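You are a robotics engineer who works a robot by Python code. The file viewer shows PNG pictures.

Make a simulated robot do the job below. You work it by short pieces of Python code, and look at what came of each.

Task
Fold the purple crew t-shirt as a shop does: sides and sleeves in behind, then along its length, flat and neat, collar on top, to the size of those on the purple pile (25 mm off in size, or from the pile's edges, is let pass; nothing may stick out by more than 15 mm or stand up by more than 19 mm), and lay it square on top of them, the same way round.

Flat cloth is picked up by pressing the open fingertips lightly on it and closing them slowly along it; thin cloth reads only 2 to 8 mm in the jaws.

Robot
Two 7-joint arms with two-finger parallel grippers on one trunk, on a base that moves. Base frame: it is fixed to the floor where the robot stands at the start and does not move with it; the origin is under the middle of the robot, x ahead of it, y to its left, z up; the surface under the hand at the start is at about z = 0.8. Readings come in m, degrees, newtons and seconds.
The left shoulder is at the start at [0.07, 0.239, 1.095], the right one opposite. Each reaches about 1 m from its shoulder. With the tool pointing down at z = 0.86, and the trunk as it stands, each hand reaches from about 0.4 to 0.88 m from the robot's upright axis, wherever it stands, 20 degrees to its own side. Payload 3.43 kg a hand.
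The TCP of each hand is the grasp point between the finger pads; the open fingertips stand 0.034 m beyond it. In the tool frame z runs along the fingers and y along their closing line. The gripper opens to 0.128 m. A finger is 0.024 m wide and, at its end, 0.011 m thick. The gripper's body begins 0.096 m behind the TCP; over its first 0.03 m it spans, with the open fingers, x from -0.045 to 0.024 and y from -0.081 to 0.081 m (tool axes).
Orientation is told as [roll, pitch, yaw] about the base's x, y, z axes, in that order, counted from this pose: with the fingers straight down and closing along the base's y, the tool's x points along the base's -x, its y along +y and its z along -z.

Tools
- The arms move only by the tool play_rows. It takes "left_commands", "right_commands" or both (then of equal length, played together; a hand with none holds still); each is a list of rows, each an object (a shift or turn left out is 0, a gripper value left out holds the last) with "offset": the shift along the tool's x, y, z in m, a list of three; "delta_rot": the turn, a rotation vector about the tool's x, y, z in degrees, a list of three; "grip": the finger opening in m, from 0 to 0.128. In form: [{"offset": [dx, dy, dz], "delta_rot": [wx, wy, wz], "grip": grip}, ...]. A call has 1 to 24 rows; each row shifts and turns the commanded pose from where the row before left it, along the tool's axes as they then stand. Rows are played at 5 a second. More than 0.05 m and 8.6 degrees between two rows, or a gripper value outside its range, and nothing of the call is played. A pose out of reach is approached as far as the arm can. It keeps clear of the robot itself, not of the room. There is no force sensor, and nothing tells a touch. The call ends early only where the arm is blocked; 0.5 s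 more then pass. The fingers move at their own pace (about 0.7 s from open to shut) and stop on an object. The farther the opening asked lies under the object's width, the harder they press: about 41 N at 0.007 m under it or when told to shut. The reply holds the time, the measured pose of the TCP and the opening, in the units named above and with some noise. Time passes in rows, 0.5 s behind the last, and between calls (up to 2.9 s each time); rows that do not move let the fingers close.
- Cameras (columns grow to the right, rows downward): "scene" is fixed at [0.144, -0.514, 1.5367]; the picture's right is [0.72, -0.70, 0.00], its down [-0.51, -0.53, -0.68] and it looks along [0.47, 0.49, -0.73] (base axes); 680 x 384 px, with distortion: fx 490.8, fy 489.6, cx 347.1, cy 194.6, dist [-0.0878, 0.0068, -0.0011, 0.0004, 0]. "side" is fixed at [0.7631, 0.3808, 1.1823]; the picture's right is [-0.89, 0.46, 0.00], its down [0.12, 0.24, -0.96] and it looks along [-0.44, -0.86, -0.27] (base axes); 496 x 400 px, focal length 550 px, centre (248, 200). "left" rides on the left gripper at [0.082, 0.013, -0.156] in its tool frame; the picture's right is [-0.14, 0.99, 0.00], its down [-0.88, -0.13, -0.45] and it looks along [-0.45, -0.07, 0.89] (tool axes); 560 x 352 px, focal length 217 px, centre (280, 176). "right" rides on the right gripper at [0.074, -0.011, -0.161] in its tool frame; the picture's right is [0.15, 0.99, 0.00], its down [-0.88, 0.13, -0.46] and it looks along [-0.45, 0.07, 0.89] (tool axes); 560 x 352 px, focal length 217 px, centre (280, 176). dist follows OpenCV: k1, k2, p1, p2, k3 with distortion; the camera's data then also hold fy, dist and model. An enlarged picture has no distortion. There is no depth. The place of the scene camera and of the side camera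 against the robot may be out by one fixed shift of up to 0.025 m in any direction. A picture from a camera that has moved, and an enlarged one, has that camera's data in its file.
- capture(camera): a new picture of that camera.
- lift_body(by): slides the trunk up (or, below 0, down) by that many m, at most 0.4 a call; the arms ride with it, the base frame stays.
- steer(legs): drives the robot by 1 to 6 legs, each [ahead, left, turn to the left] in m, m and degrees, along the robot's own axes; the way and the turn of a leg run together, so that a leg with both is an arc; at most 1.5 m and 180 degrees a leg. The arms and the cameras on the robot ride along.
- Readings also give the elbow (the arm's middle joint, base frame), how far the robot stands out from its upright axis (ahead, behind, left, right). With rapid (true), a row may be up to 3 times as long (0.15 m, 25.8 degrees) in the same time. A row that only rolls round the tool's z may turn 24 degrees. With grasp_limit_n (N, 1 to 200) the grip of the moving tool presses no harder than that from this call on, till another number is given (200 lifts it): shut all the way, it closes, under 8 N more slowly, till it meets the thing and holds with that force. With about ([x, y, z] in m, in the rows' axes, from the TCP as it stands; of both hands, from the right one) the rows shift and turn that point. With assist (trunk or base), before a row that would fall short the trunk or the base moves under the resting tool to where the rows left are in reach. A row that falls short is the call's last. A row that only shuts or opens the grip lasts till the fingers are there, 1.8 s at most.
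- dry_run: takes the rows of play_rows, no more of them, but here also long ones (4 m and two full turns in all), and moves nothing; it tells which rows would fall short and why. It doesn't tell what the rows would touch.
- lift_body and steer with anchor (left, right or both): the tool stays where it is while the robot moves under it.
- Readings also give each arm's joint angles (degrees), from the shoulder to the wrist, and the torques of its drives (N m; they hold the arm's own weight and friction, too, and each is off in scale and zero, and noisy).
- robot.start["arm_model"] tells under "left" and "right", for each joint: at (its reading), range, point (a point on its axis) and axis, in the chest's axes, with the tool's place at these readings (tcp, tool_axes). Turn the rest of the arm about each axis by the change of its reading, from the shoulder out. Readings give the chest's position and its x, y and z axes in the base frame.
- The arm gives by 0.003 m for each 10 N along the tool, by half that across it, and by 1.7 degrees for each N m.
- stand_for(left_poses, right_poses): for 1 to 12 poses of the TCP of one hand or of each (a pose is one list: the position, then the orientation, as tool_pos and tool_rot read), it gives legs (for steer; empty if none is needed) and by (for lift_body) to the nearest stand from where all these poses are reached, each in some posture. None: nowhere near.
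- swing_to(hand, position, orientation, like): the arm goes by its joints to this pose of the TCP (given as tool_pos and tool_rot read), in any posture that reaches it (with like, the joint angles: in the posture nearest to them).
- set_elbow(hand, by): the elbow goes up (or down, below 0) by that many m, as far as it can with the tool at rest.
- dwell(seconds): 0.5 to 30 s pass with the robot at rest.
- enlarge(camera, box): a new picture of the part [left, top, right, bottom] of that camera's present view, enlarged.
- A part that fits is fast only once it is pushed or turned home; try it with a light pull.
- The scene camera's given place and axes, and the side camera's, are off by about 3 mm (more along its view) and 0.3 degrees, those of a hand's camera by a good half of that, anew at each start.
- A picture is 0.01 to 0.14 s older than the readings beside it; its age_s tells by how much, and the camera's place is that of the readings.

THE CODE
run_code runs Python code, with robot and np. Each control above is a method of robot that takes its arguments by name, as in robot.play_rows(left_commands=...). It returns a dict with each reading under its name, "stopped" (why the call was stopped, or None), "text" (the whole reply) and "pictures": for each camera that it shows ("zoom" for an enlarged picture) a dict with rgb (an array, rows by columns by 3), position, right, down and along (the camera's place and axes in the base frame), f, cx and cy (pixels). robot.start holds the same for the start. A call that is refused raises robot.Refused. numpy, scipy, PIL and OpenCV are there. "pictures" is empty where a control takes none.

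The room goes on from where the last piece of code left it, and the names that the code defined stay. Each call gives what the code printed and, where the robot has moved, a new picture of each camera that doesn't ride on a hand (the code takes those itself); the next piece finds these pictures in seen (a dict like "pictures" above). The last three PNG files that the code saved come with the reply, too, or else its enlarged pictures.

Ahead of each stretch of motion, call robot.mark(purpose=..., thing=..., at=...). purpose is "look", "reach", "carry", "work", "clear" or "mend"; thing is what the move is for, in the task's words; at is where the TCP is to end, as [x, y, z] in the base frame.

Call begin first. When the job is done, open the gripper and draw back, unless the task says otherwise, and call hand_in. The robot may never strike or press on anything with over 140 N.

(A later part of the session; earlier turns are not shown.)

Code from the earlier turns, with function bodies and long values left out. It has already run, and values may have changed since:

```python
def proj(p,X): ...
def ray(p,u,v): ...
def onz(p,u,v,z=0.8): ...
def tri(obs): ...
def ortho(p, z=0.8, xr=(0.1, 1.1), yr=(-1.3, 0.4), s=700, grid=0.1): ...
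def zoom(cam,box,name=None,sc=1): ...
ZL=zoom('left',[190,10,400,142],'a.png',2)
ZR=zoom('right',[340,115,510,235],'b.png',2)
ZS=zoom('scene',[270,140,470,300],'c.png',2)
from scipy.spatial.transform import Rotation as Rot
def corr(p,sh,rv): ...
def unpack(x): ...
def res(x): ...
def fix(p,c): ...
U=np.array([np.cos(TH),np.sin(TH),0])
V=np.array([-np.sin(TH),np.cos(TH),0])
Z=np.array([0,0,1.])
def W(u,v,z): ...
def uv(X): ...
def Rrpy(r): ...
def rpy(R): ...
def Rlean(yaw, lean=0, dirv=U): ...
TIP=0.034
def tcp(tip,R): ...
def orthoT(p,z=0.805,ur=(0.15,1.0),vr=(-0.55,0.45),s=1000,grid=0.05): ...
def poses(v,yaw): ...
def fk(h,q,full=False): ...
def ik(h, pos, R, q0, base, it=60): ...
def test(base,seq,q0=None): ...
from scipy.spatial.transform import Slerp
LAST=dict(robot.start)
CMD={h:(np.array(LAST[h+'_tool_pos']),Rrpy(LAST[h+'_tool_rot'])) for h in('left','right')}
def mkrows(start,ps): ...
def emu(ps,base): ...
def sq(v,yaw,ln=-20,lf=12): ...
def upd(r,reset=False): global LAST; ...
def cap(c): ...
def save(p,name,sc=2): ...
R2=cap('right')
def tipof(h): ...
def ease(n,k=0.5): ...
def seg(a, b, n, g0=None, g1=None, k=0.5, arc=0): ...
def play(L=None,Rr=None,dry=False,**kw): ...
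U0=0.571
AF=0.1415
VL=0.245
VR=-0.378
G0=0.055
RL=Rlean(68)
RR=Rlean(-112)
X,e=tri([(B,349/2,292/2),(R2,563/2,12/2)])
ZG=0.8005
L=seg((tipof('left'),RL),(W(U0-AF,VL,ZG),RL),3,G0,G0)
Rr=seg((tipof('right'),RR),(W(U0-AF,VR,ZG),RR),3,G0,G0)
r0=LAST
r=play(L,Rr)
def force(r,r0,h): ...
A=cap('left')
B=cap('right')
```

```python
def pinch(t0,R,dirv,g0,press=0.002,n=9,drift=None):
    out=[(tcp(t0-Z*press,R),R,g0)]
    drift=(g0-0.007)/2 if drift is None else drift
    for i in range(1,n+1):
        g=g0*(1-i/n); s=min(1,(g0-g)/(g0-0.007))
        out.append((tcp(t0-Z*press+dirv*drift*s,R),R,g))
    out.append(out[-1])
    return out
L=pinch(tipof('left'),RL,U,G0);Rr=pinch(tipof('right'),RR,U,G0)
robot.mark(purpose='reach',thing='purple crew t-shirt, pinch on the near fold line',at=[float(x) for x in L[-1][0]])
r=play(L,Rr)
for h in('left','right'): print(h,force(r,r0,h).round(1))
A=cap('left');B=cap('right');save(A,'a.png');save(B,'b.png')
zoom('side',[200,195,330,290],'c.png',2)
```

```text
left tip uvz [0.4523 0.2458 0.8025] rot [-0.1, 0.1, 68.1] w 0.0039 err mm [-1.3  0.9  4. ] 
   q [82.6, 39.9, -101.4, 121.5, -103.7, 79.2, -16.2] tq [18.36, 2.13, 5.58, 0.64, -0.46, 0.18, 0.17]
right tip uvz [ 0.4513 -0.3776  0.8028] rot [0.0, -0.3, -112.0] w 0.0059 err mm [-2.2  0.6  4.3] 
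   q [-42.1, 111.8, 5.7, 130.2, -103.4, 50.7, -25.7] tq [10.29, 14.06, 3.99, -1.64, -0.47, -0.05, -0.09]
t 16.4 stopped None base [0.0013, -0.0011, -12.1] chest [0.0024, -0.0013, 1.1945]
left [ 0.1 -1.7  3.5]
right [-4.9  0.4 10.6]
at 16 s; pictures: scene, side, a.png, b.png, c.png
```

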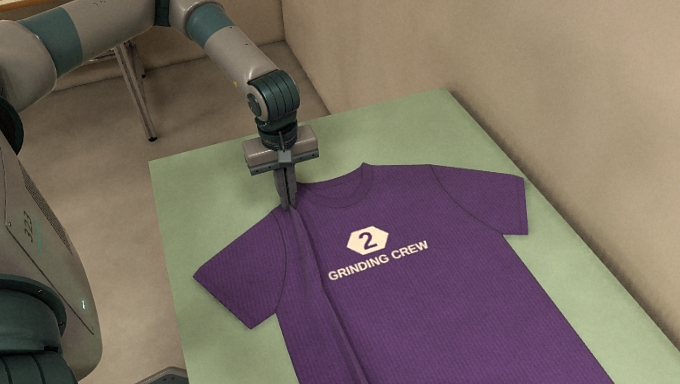

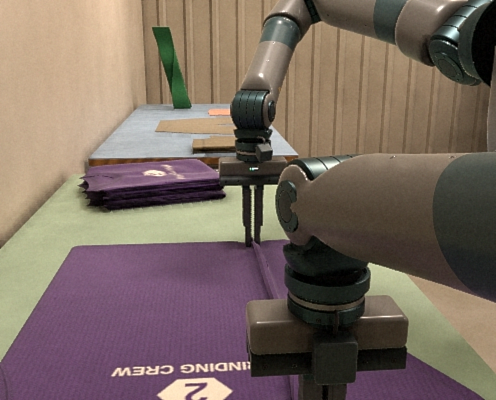

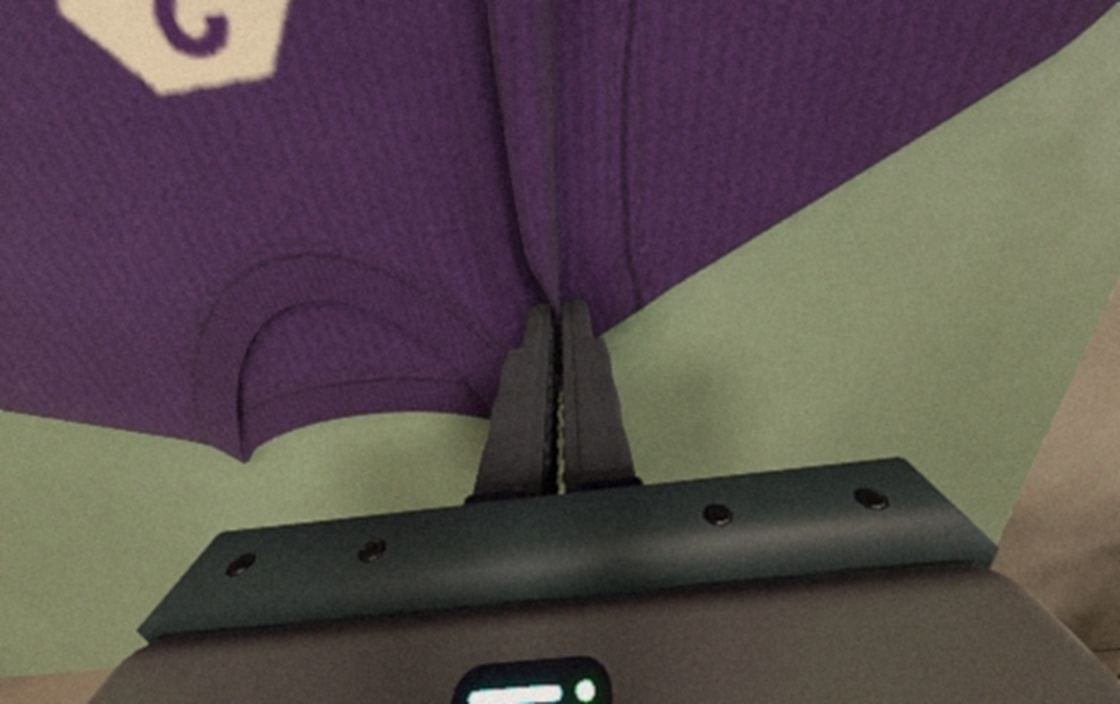

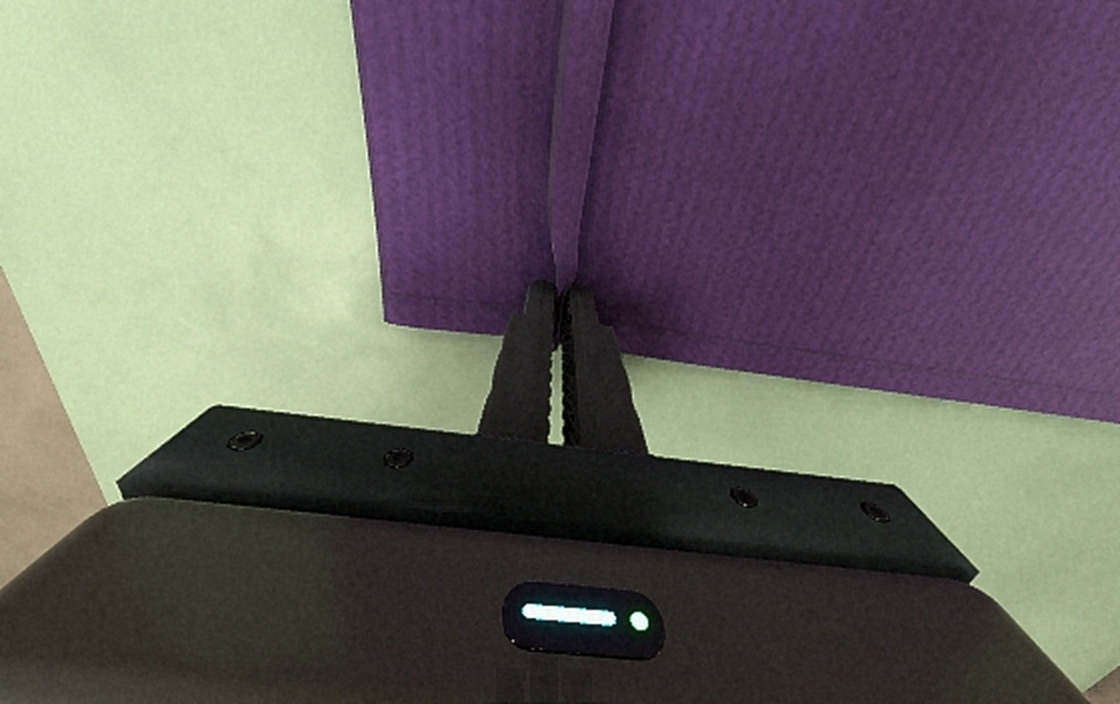

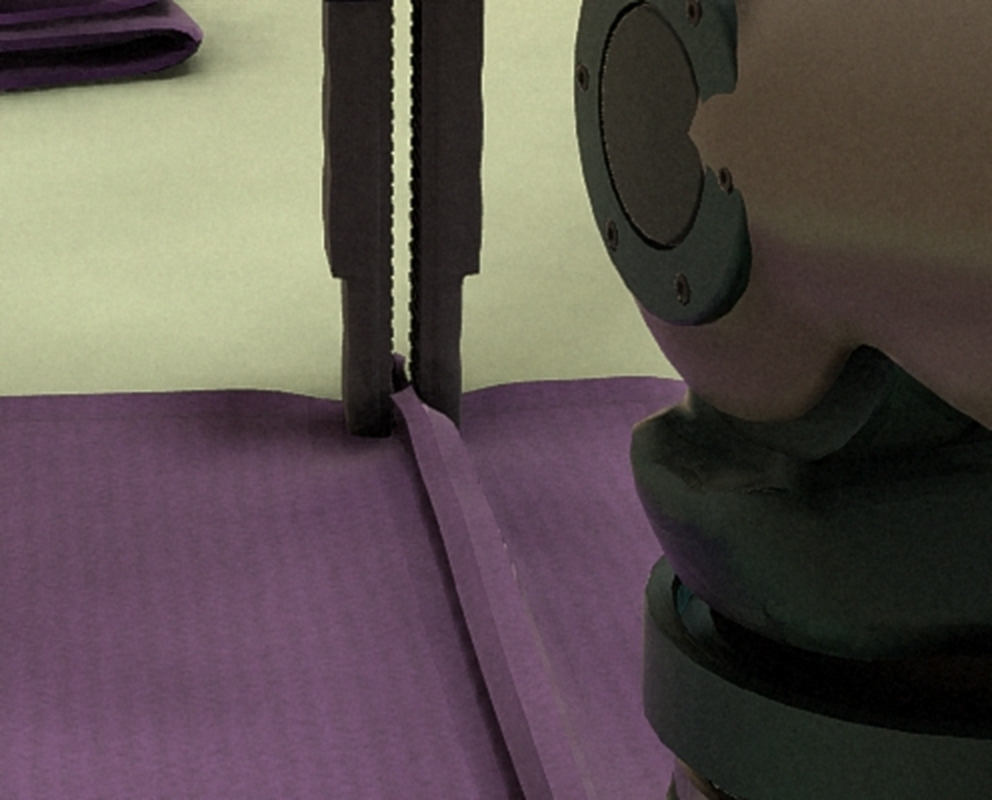

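```python
print(uv(onz(B,385/2,322/2,0.803)),uv(onz(B,351/2,5/2,0.803)))
S=cap('scene')
orthoT(S,vr=(-0.3,0.4),s=1100).save('a.png')
zoom('right',[170,90,330,190],'b.png',2)
zoom('left',[220,90,380,190],'c.png',2)
```

```text
[ 0.36894528 -0.39686744  0.803     ] [ 0.36137772 -0.27442699  0.803     ]
at 16 s; pictures: a.png, b.png, c.png
```

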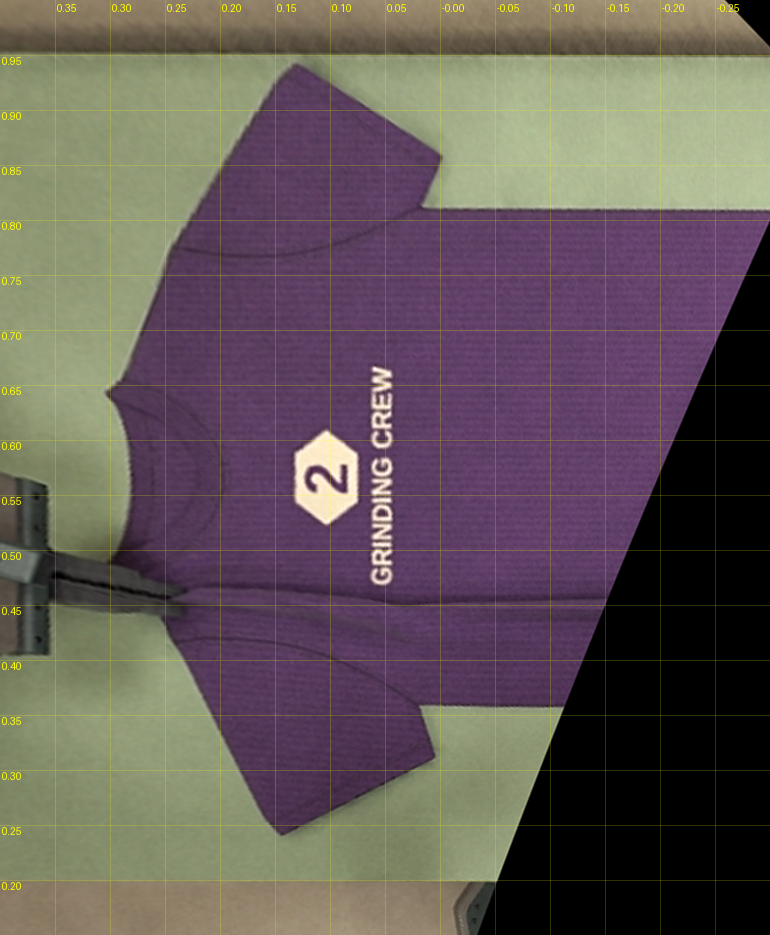

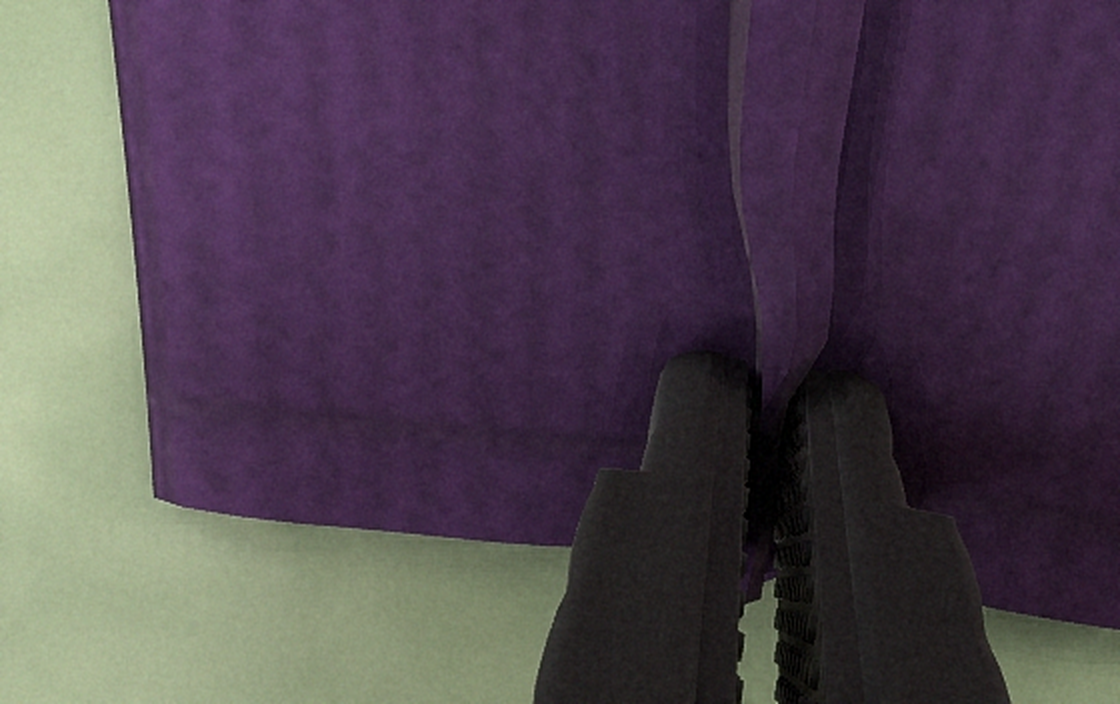

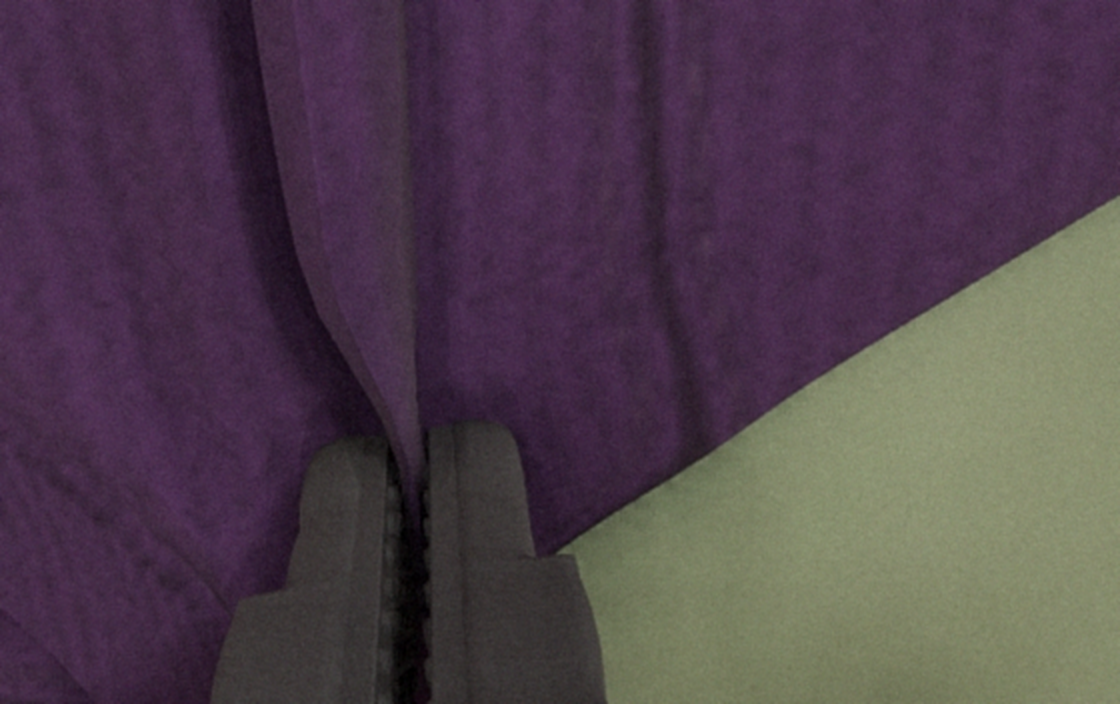

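```python
from scipy.interpolate import PchipInterpolator
def foldpath(keys,n,v0,v1,yaw,k=0.4,g=0.0,vr=3):
    # keys: rows of (u,z,lean); returns poses
    K=np.array(keys,float); s=np.r_[0,np.cumsum(np.hypot(np.diff(K[:,0]),np.diff(K[:,1]))+1e-4)]; s/=s[-1]
    f=PchipInterpolator(s,K); out=[]
    for i,t in enumerate(ease(n,k)):
        u,z,l=f(min(t,1)); R=Rlean(yaw,l); v=v0+(v1-v0)*min(1,(i+1)/vr)
        out.append((tcp(W(u,v,z),R),R,g))
    return out
UP=uv(tipof('left'))[0]; print(UP)
keys=[(UP,0.7985,0),(UP+0.012,0.83,0),(UP+0.075,0.905,0),(UP+0.16,0.985,0),(UP+0.235,1.033,0)]
L=foldpath(keys,12,VL,VL+0.002,68);Rr=foldpath(keys,12,VR,VR-0.002,-112)
if play(L,Rr,dry=True):
    robot.mark(purpose='work',thing='purple crew t-shirt: fold the near side and sleeve in behind',at=[float(x) for x in L[-1][0]])
    r=play(L,Rr)
    A=cap('left');B=cap('right');save(A,'a.png');save(B,'b.png')
```

```text
0.4534999999999999
dry: every row is in reach
left tip uvz [0.6875 0.248  1.0345] rot [-0.1, -0.2, 68.2] w 0.0039 err mm [-1.1  0.9  1.5] 
   q [100.2, 21.3, -90.5, 71.1, -82.4, 95.9, -49.4] tq [29.27, 1.4, 7.67, -2.35, -0.56, 0.05, 0.16]
right tip uvz [ 0.6874 -0.38    1.0348] rot [0.0, 0.0, -112.0] w 0.0035 err mm [-1.1  0.   1.8] 
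   q [-41.0, 131.8, 25.7, 87.0, -56.8, 71.1, -64.9] tq [20.79, 13.82, 6.25, -5.29, -0.34, 0.04, 0.02]
t 19.4 stopped None base [0.0013, -0.0011, -12.1] chest [0.005, -0.0026, 1.1951]
at 21 s; pictures: scene, side, a.png, b.png
```

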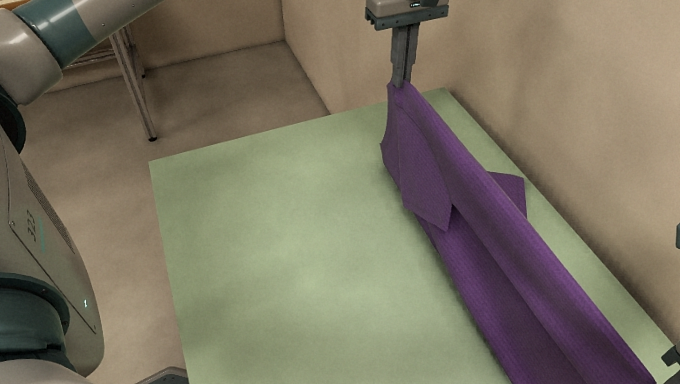

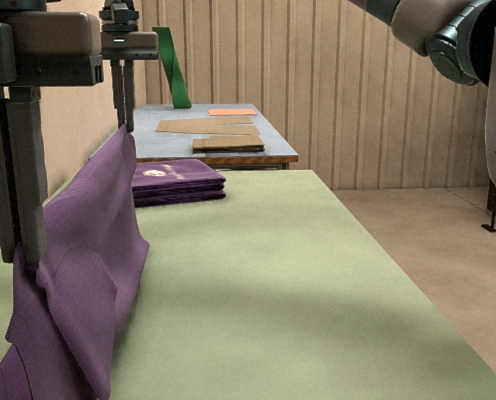

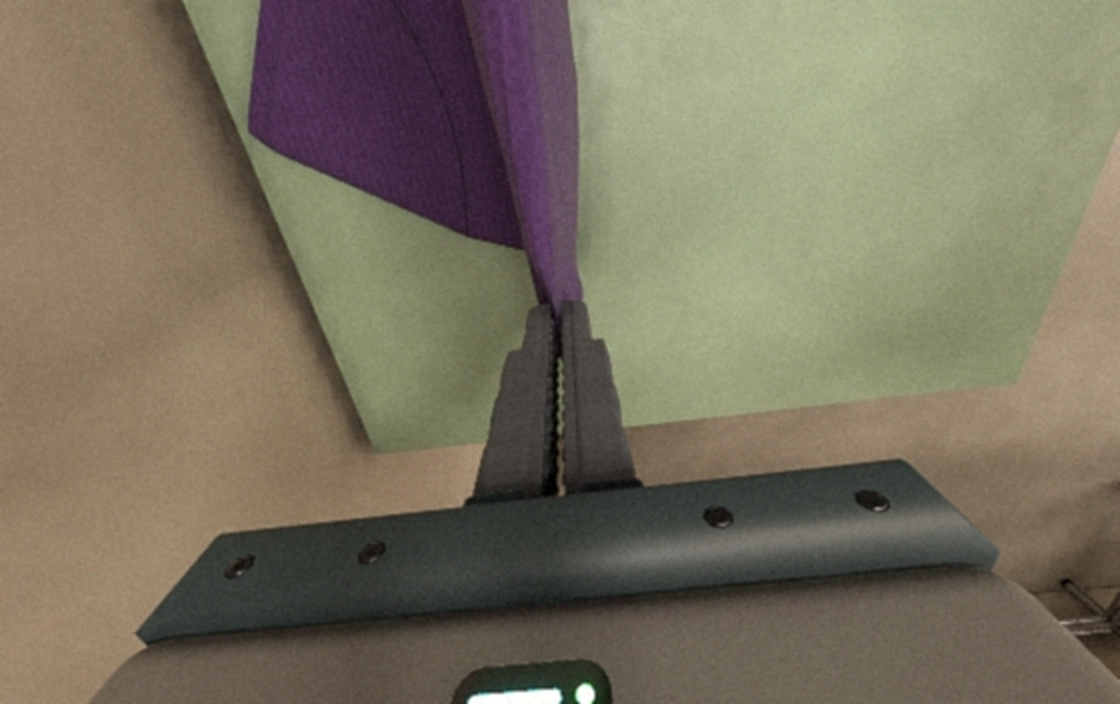

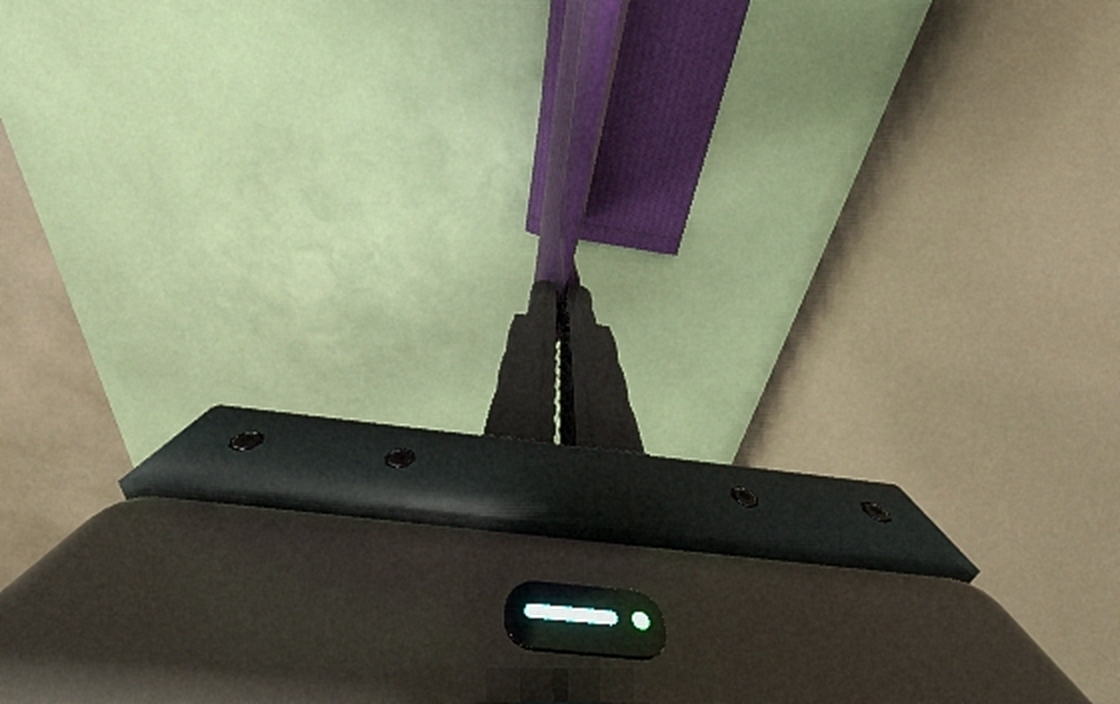

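```python
Z1=fix(zoom('scene',[340,70,600,300],'a.png',2),'scene')
Z2=fix(zoom('side',[0,110,250,400],'b.png',2.2),'side')
Z3=fix(zoom('scene',[440,200,680,384],'c.png',1.8),'scene')
```

```text
at 21 s; pictures: a.png, b.png, c.png
```

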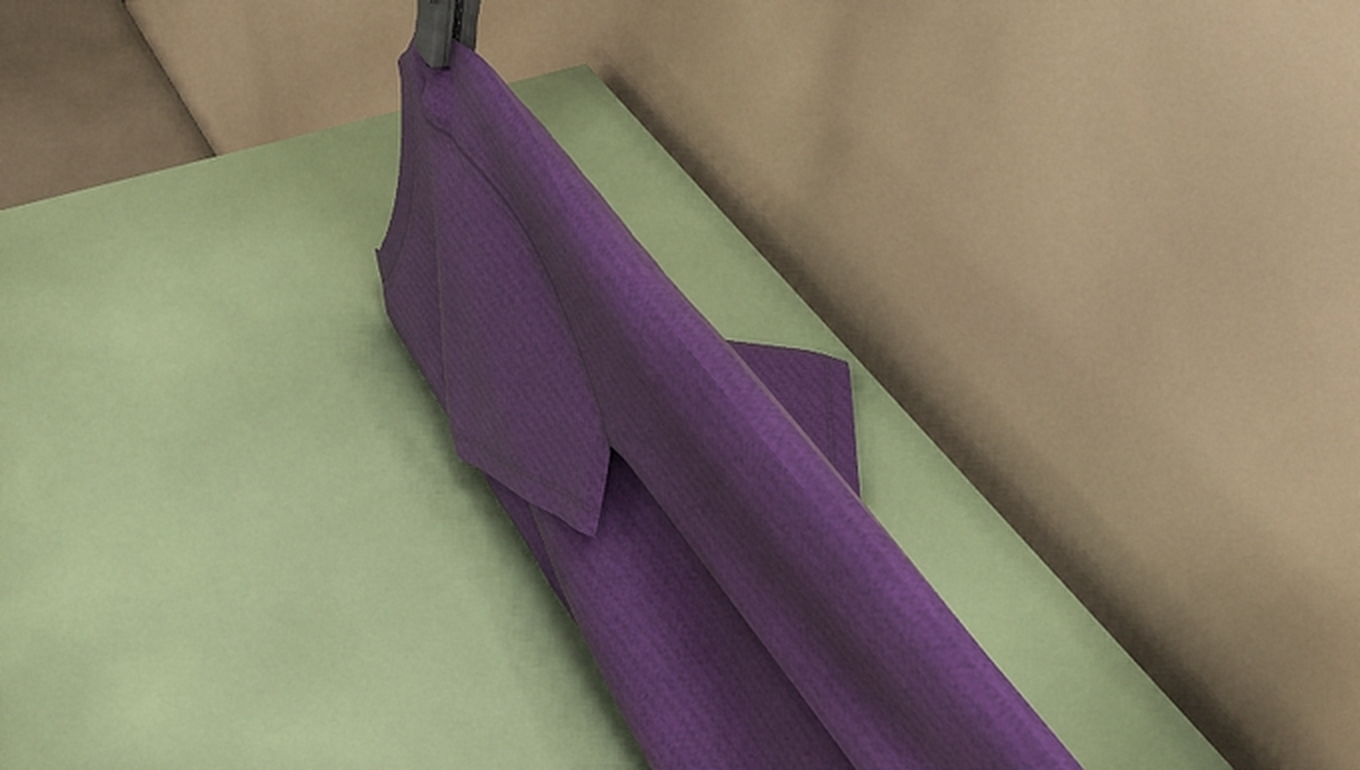

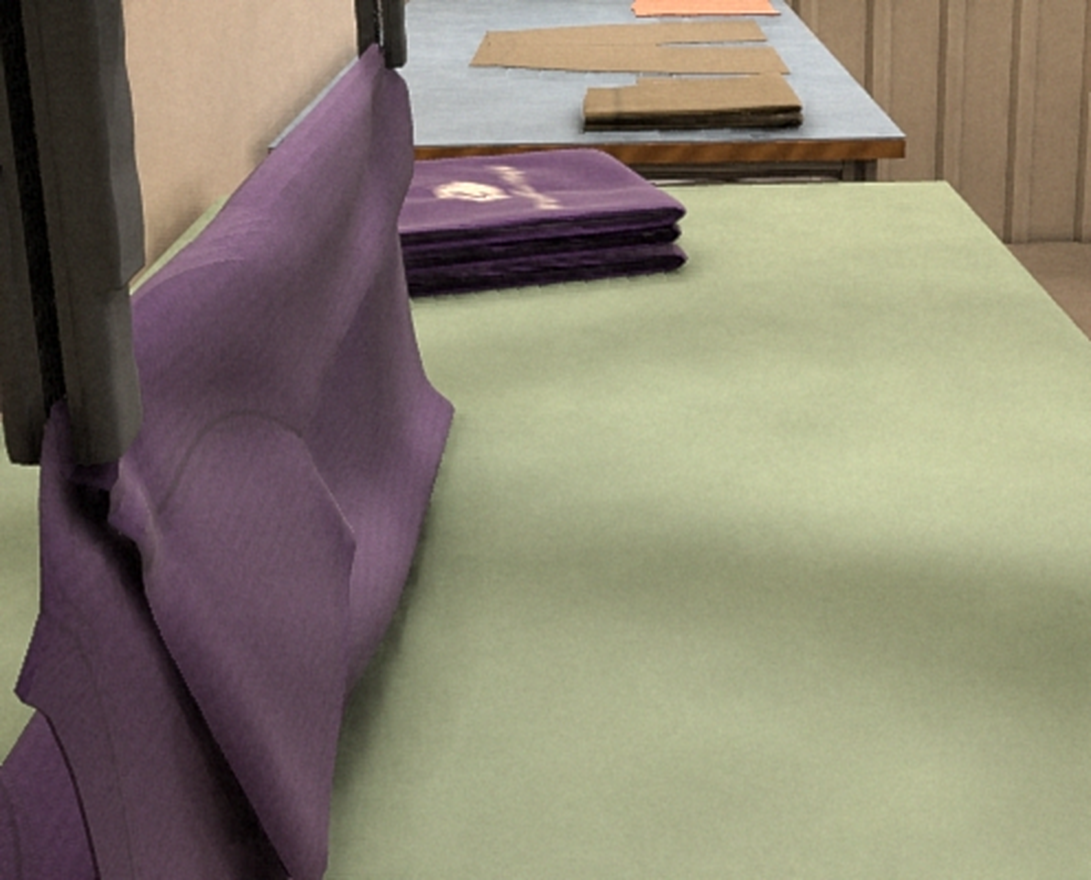

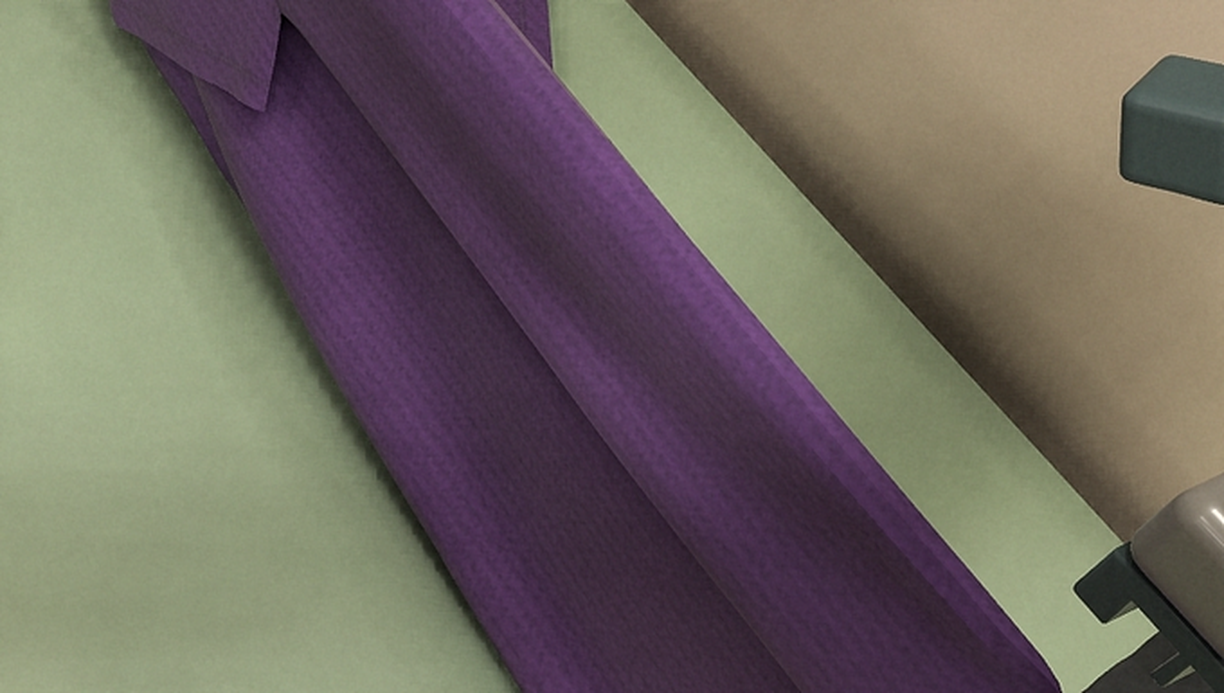

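```python
Z4=zoom('right',[220,40,380,170],'a.png',2)
Z5=fix(zoom('side',[70,115,200,285],'b.png',2.2),'side')
print(uv(onz(B,527/2,230/2,0.81)),uv(onz(B,678/2,254/2,0.803)),uv(onz(B,585/2,215/2,0.81)),uv(onz(B,550/2,5/2,0.81)))
X,e=tri([(B,527/2,230/2),(Z2,453/2.2,405/2.2)]);print(uv(X),e)
def onu(p,a,b,u):
    d=ray(p,a,b); return uv(p['position']+d*(u-p['position']@U)/(d@U))
def onv(p,a,b,v):
    d=ray(p,a,b); return uv(p['position']+d*(v-p['position']@V)/(d@V))
for px in [(385,70),(410,100),(412,170),(405,200),(410,290),(428,380),(453,405)]:
    print(px,onv(Z2,px[0]/2.2,px[1]/2.2,-0.39).round(3))
print('sleeve tip',tri([(Z1,460/2,457/2),(Z2,325/2.2,880/2.2)]), uv(tri([(Z1,592/2,537/2),(Z2,353/2.2,543/2.2)])[0]),uv(tri([(Z1,611/2,447/2),(Z2,302/2.2,437/2.2)])[0]))
for px in [(650,765),(570,610),(390,315)]: print(uv(onz(Z1,px[0]/2,px[1]/2,0.81)))
print(uv(onz(Z3,520/1.8,690/1.8,0.81)))
```

```text
[ 0.65801387 -0.39241549  0.81      ] [ 0.8080981  -0.39499077  0.803     ] [ 0.7100467  -0.37073795  0.81      ] [ 0.65621782 -0.22067433  0.81      ]
[ 0.65814185 -0.39268945  0.80855915] [array([0.1, 0. ]), array([0.2, 0. ])]
(385, 70) [ 0.689 -0.39   1.03 ]
(410, 100) [ 0.675 -0.39   1.012]
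(412, 170) [ 0.676 -0.39   0.967]
(405, 200) [ 0.681 -0.39   0.948]
(410, 290) [ 0.682 -0.39   0.889]
(428, 380) [ 0.673 -0.39   0.827]
(453, 405) [ 0.658 -0.39   0.81 ]
sleeve tip (array([ 0.66195615, -0.12166665,  0.8263651 ]), [array([-0.5,  0.2]), array([-0.8, -0.3])]) [0.66366421 0.00664683 0.89597013] [0.67619905 0.02088949 0.94774975]
[ 0.66331878 -0.08233482  0.81      ]
[0.67365985 0.02084051 0.81      ]
[0.6816201  0.27907629 0.81      ]
[ 0.65676812 -0.24920442  0.81      ]
at 21 s; pictures: a.png, b.png
```

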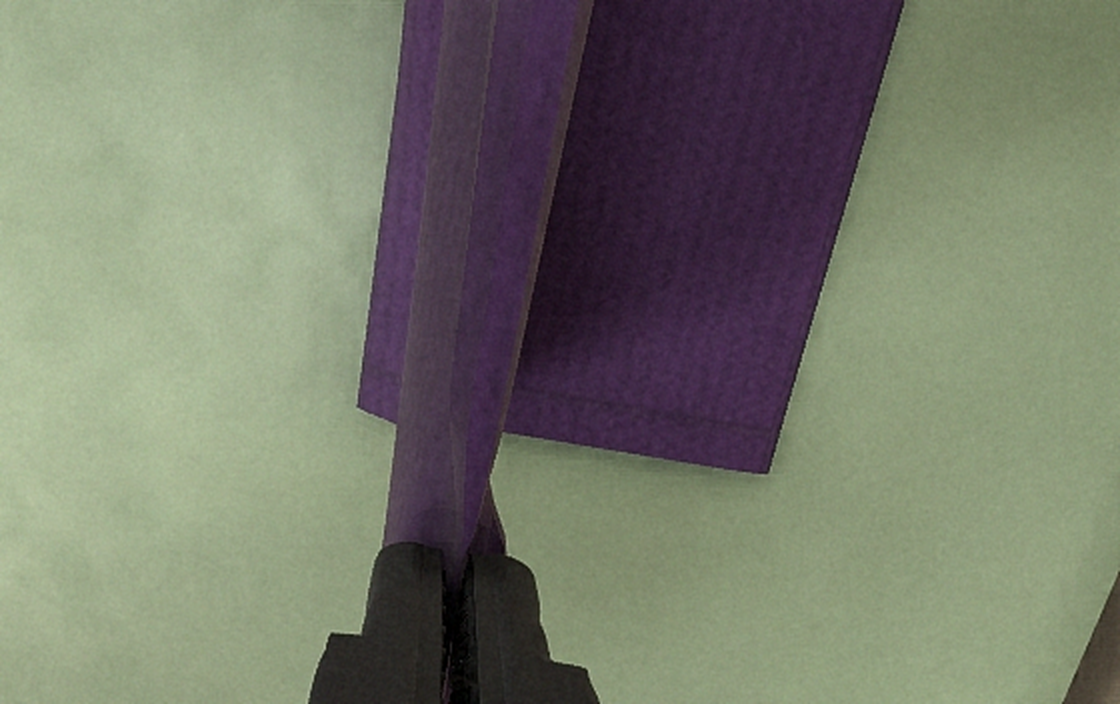

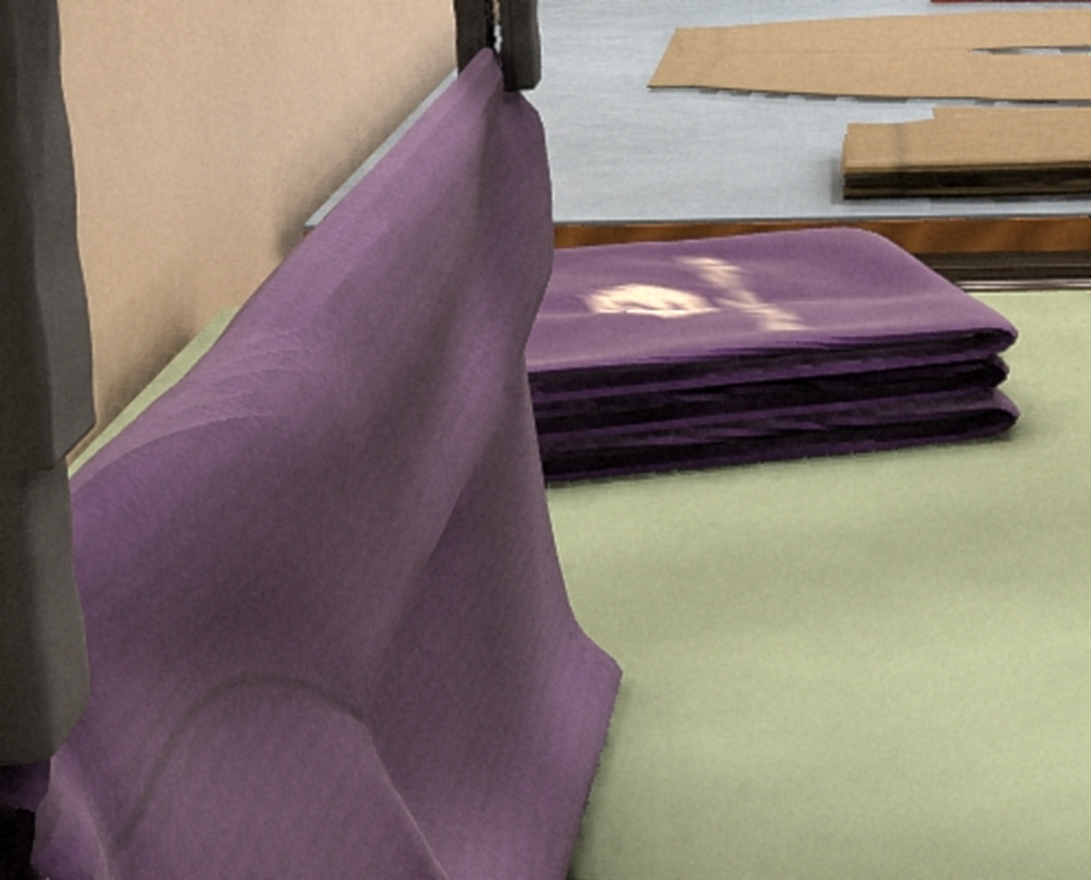

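```python
keys=[(0.6885,1.033,0),(0.677,1.010,0),(0.635,0.971,-3),(0.568,0.905,-8),(0.535,0.877,-10),(0.482,0.84,-14),(0.448,0.817,-17),(0.422,0.8095,-18)]
L=foldpath(keys,18,VL+0.002,VL+0.002,68);Rr=foldpath(keys,18,VR-0.002,VR-0.002,-112)
if play(L,Rr,dry=True):
    robot.mark(purpose='work',thing='purple crew t-shirt: fold the near side and sleeve in behind',at=[float(x) for x in L[-1][0]])
    r=play(L,Rr)
    A=cap('left');B=cap('right');save(A,'a.png');save(B,'b.png')
    S=cap('scene');orthoT(S,vr=(-0.3,0.4),s=1100).save('c.png')
```

```text
dry: right hand would fall short: row 18 (row 18: joint 4 at its end (1 is at the shoulder); short by 0.013 m and 0.0 degrees; the last pose is in reach with the trunk moved by 0.05 m; with assist the robot looks for a place from which the rows are in reach)
at 21 s; pictures: scene, side
```

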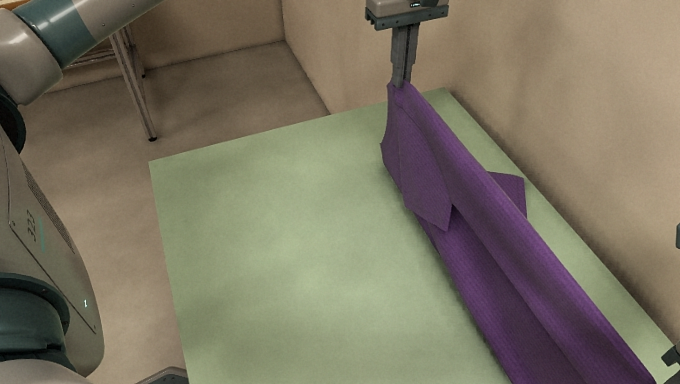

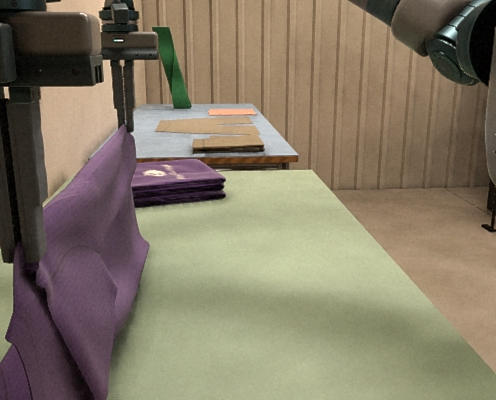

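```python
keys=[(0.6885,1.033,0),(0.677,1.010,0),(0.635,0.971,-2),(0.568,0.905,-5),(0.535,0.877,-6),(0.482,0.84,-8),(0.448,0.817,-10),(0.423,0.8095,-10)]
L=foldpath(keys,18,VL+0.002,VL+0.002,68);Rr=foldpath(keys,18,VR-0.002,VR-0.002,-112)
ex=lambda v,yaw:[(tcp(W(0.41,v,0.85),Rlean(yaw,-4)),Rlean(yaw,-4))]
if play(L+ex(VL,68),Rr+ex(VR,-112),dry=True):
    robot.mark(purpose='work',thing='purple crew t-shirt: fold the near side and sleeve in behind',at=[float(x) for x in L[-1][0]])
    r=play(L,Rr)
    A=cap('left');B=cap('right');save(A,'a.png');save(B,'b.png')
    S=cap('scene');orthoT(S,vr=(-0.3,0.4),s=1100).save('c.png')
```

```text
dry: every row is in reach
left tip uvz [0.4229 0.2486 0.8107] rot [-10.0, 0.0, 67.9] w 0.0039 err mm [-0.1  1.6  1.2] 
   q [81.4, 44.0, -102.8, 134.8, -118.0, 80.2, -5.4] tq [17.45, 1.96, 6.51, 1.58, -0.24, 0.14, 0.1]
right tip uvz [ 0.4223 -0.3799  0.8108] rot [9.9, 0.0, -111.9] w 0.0035 err mm [-0.7  0.1  1.3] 
   q [-21.4, 104.2, -15.5, 141.3, -124.2, 53.6, -14.7] tq [6.84, 18.73, 4.77, 0.59, -0.26, 0.27, 0.07]
t 26.1 stopped None base [0.0013, -0.0011, -12.1] chest [0.0031, -0.0017, 1.1947]
at 26 s; pictures: scene, side, a.png, b.png, c.png
```

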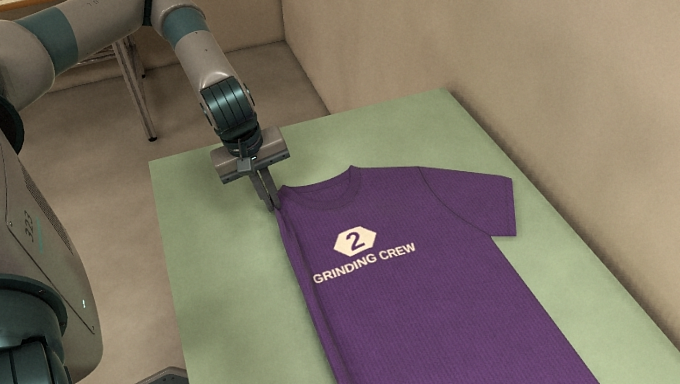

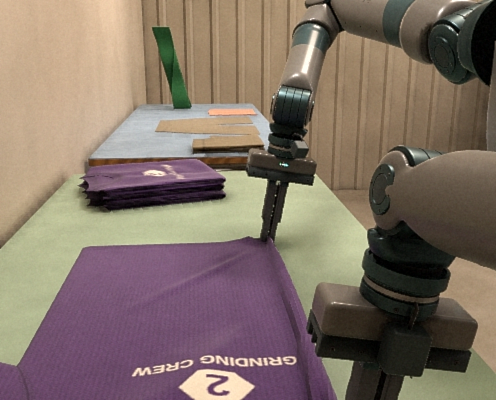

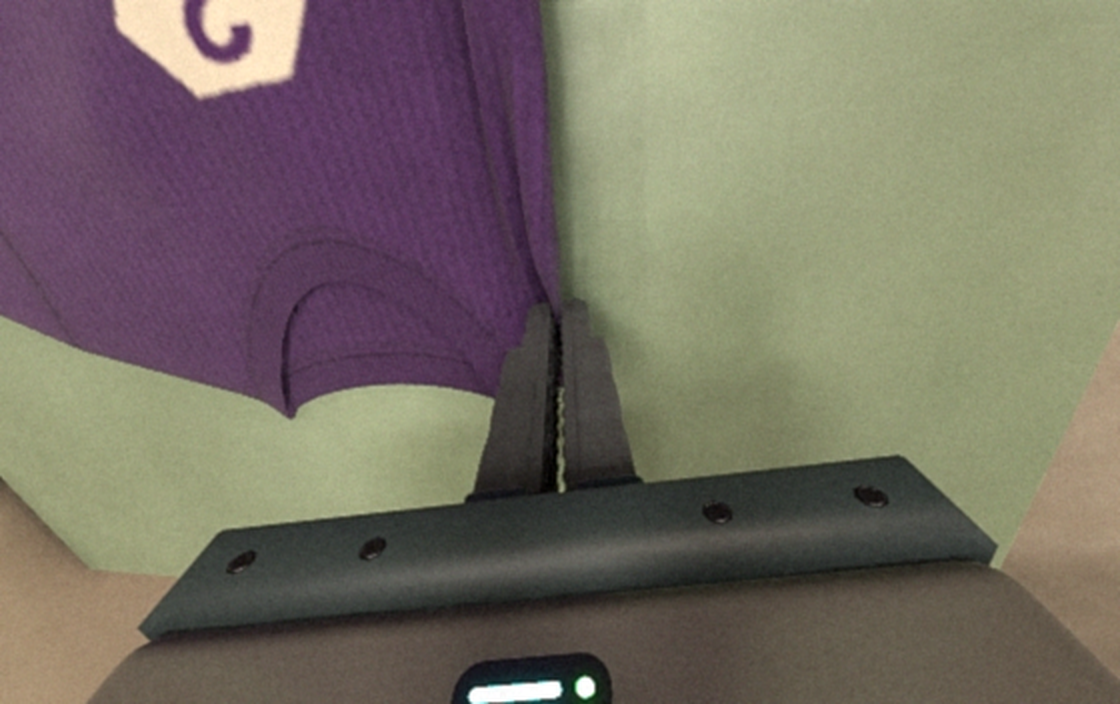

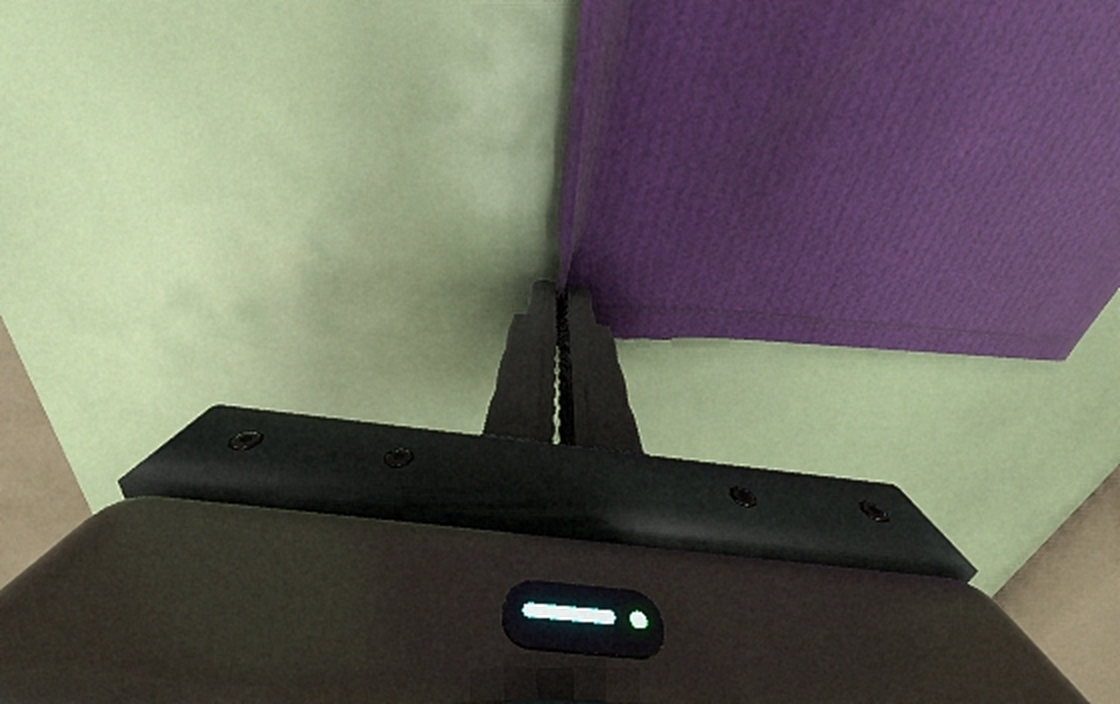

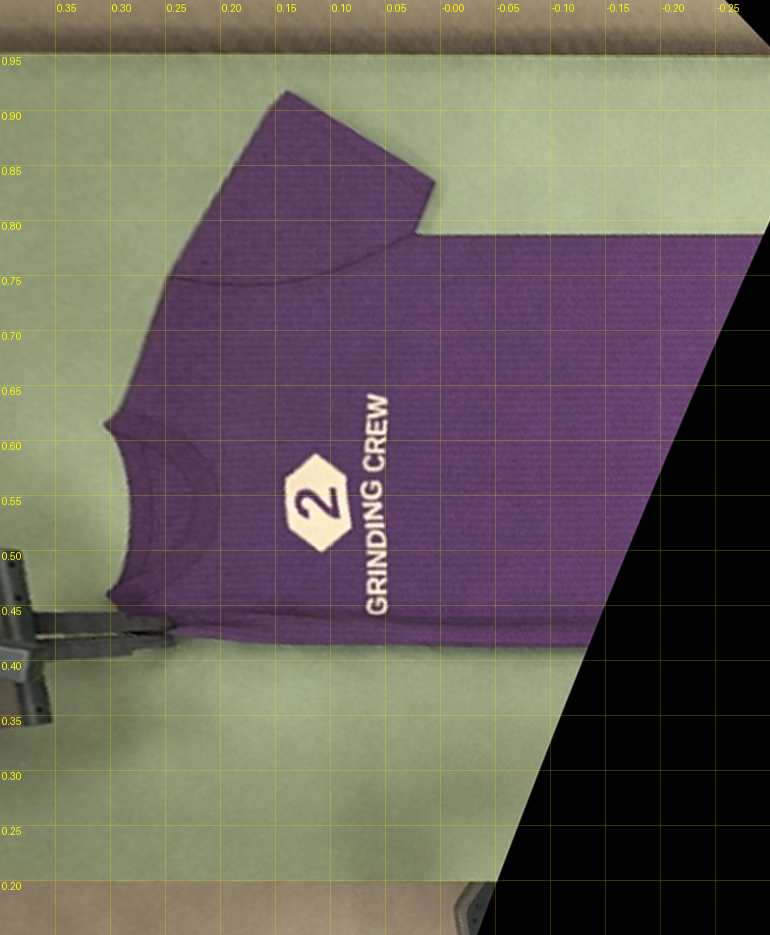

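```python
def rel(v,yaw,u0,z0,l0,sg):
    out=[]
    for du,dz,l,g in [(0.006,0.001,l0,0.018),(0.016,0.004,l0*0.75,0.038),(0.027,0.010,l0*0.4,0.055),(0.036,0.026,0,0.055),(0.034,0.05,0,0.055)]:
        R=Rlean(yaw,l); out.append((tcp(W(u0+sg*du,v,z0+dz),R),R,g))
    return out
L=rel(VL+0.002,68,0.423,0.8095,-10,-1);Rr=rel(VR-0.002,-112,0.423,0.8095,-10,-1)
def endtip(ps): return (ps[-1][0]+TIP*ps[-1][1][:,2],ps[-1][1])
L+=seg(endtip(L),(W(0.6825,VL,0.83),RL),9,G0,G0,arc=0.035);Rr+=seg(endtip(Rr),(W(0.6825,VR,0.83),RR),9,G0,G0,arc=0.035)
if play(L,Rr,dry=True):
    robot.mark(purpose='clear',thing='purple crew t-shirt, near fold',at=[float(x) for x in L[4][0]])
    r=play(L[:5],Rr[:5])
    robot.mark(purpose='reach',thing='purple crew t-shirt, far side fold line',at=[float(x) for x in L[-1][0]])
    r=play(L[5:],Rr[5:])
    A=cap('left');B=cap('right');orthoT(B,z=0.807,ur=(0.3,0.95),vr=(-0.5,-0.15),s=1200).save('b.png')
    orthoT(A,z=0.808,ur=(0.3,0.95),vr=(0.05,0.4),s=1200).save('a.png')
    S=cap('scene');orthoT(S,z=0.808,vr=(-0.3,0.4),s=1100).save('c.png')
```

```text
dry: every row is in reach
left tip uvz [0.3883 0.2489 0.8604] rot [-0.3, -0.1, 67.9] w 0.0549 err mm [-0.8  1.8  0.9] 
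   q [88.1, 44.0, -100.1, 135.3, -99.6, 82.9, -7.8] tq [18.56, 0.63, 7.85, 0.71, -0.05, 0.02, 0.06]
right tip uvz [ 0.3879 -0.3803  0.8608] rot [0.3, 0.0, -112.0] w 0.055 err mm [-1.3 -0.3  1.3] 
   q [-16.0, 116.8, -18.6, 142.3, -103.0, 47.8, -23.3] tq [8.0, 19.31, 4.75, -0.82, -0.03, 0.03, -0.09]
t 27.6 stopped None base [0.0013, -0.0011, -12.1] chest [0.0032, -0.0016, 1.1945]
left tip uvz [0.6815 0.2464 0.8316] rot [0.0, -0.1, 67.9] w 0.0549 err mm [-1.   1.3  1.6] 
   q [85.6, 21.9, -96.6, 73.5, -91.8, 80.8, -47.9] tq [27.81, 1.02, 8.28, 0.15, -0.16, -0.14, 0.03]
right tip uvz [ 0.681  -0.3784  0.8314] rot [0.1, 0.0, -112.0] w 0.055 err mm [-1.6 -0.4  1.4] 
   q [-60.5, 131.8, 23.4, 89.5, -64.2, 49.1, -60.1] tq [22.13, 8.63, 5.8, -4.56, 0.04, 0.13, -0.08]
t 30.6 stopped None base [0.0013, -0.0011, -12.1] chest [0.0051, -0.0025, 1.1935]
at 31 s; pictures: scene, side, b.png, a.png, c.png
```

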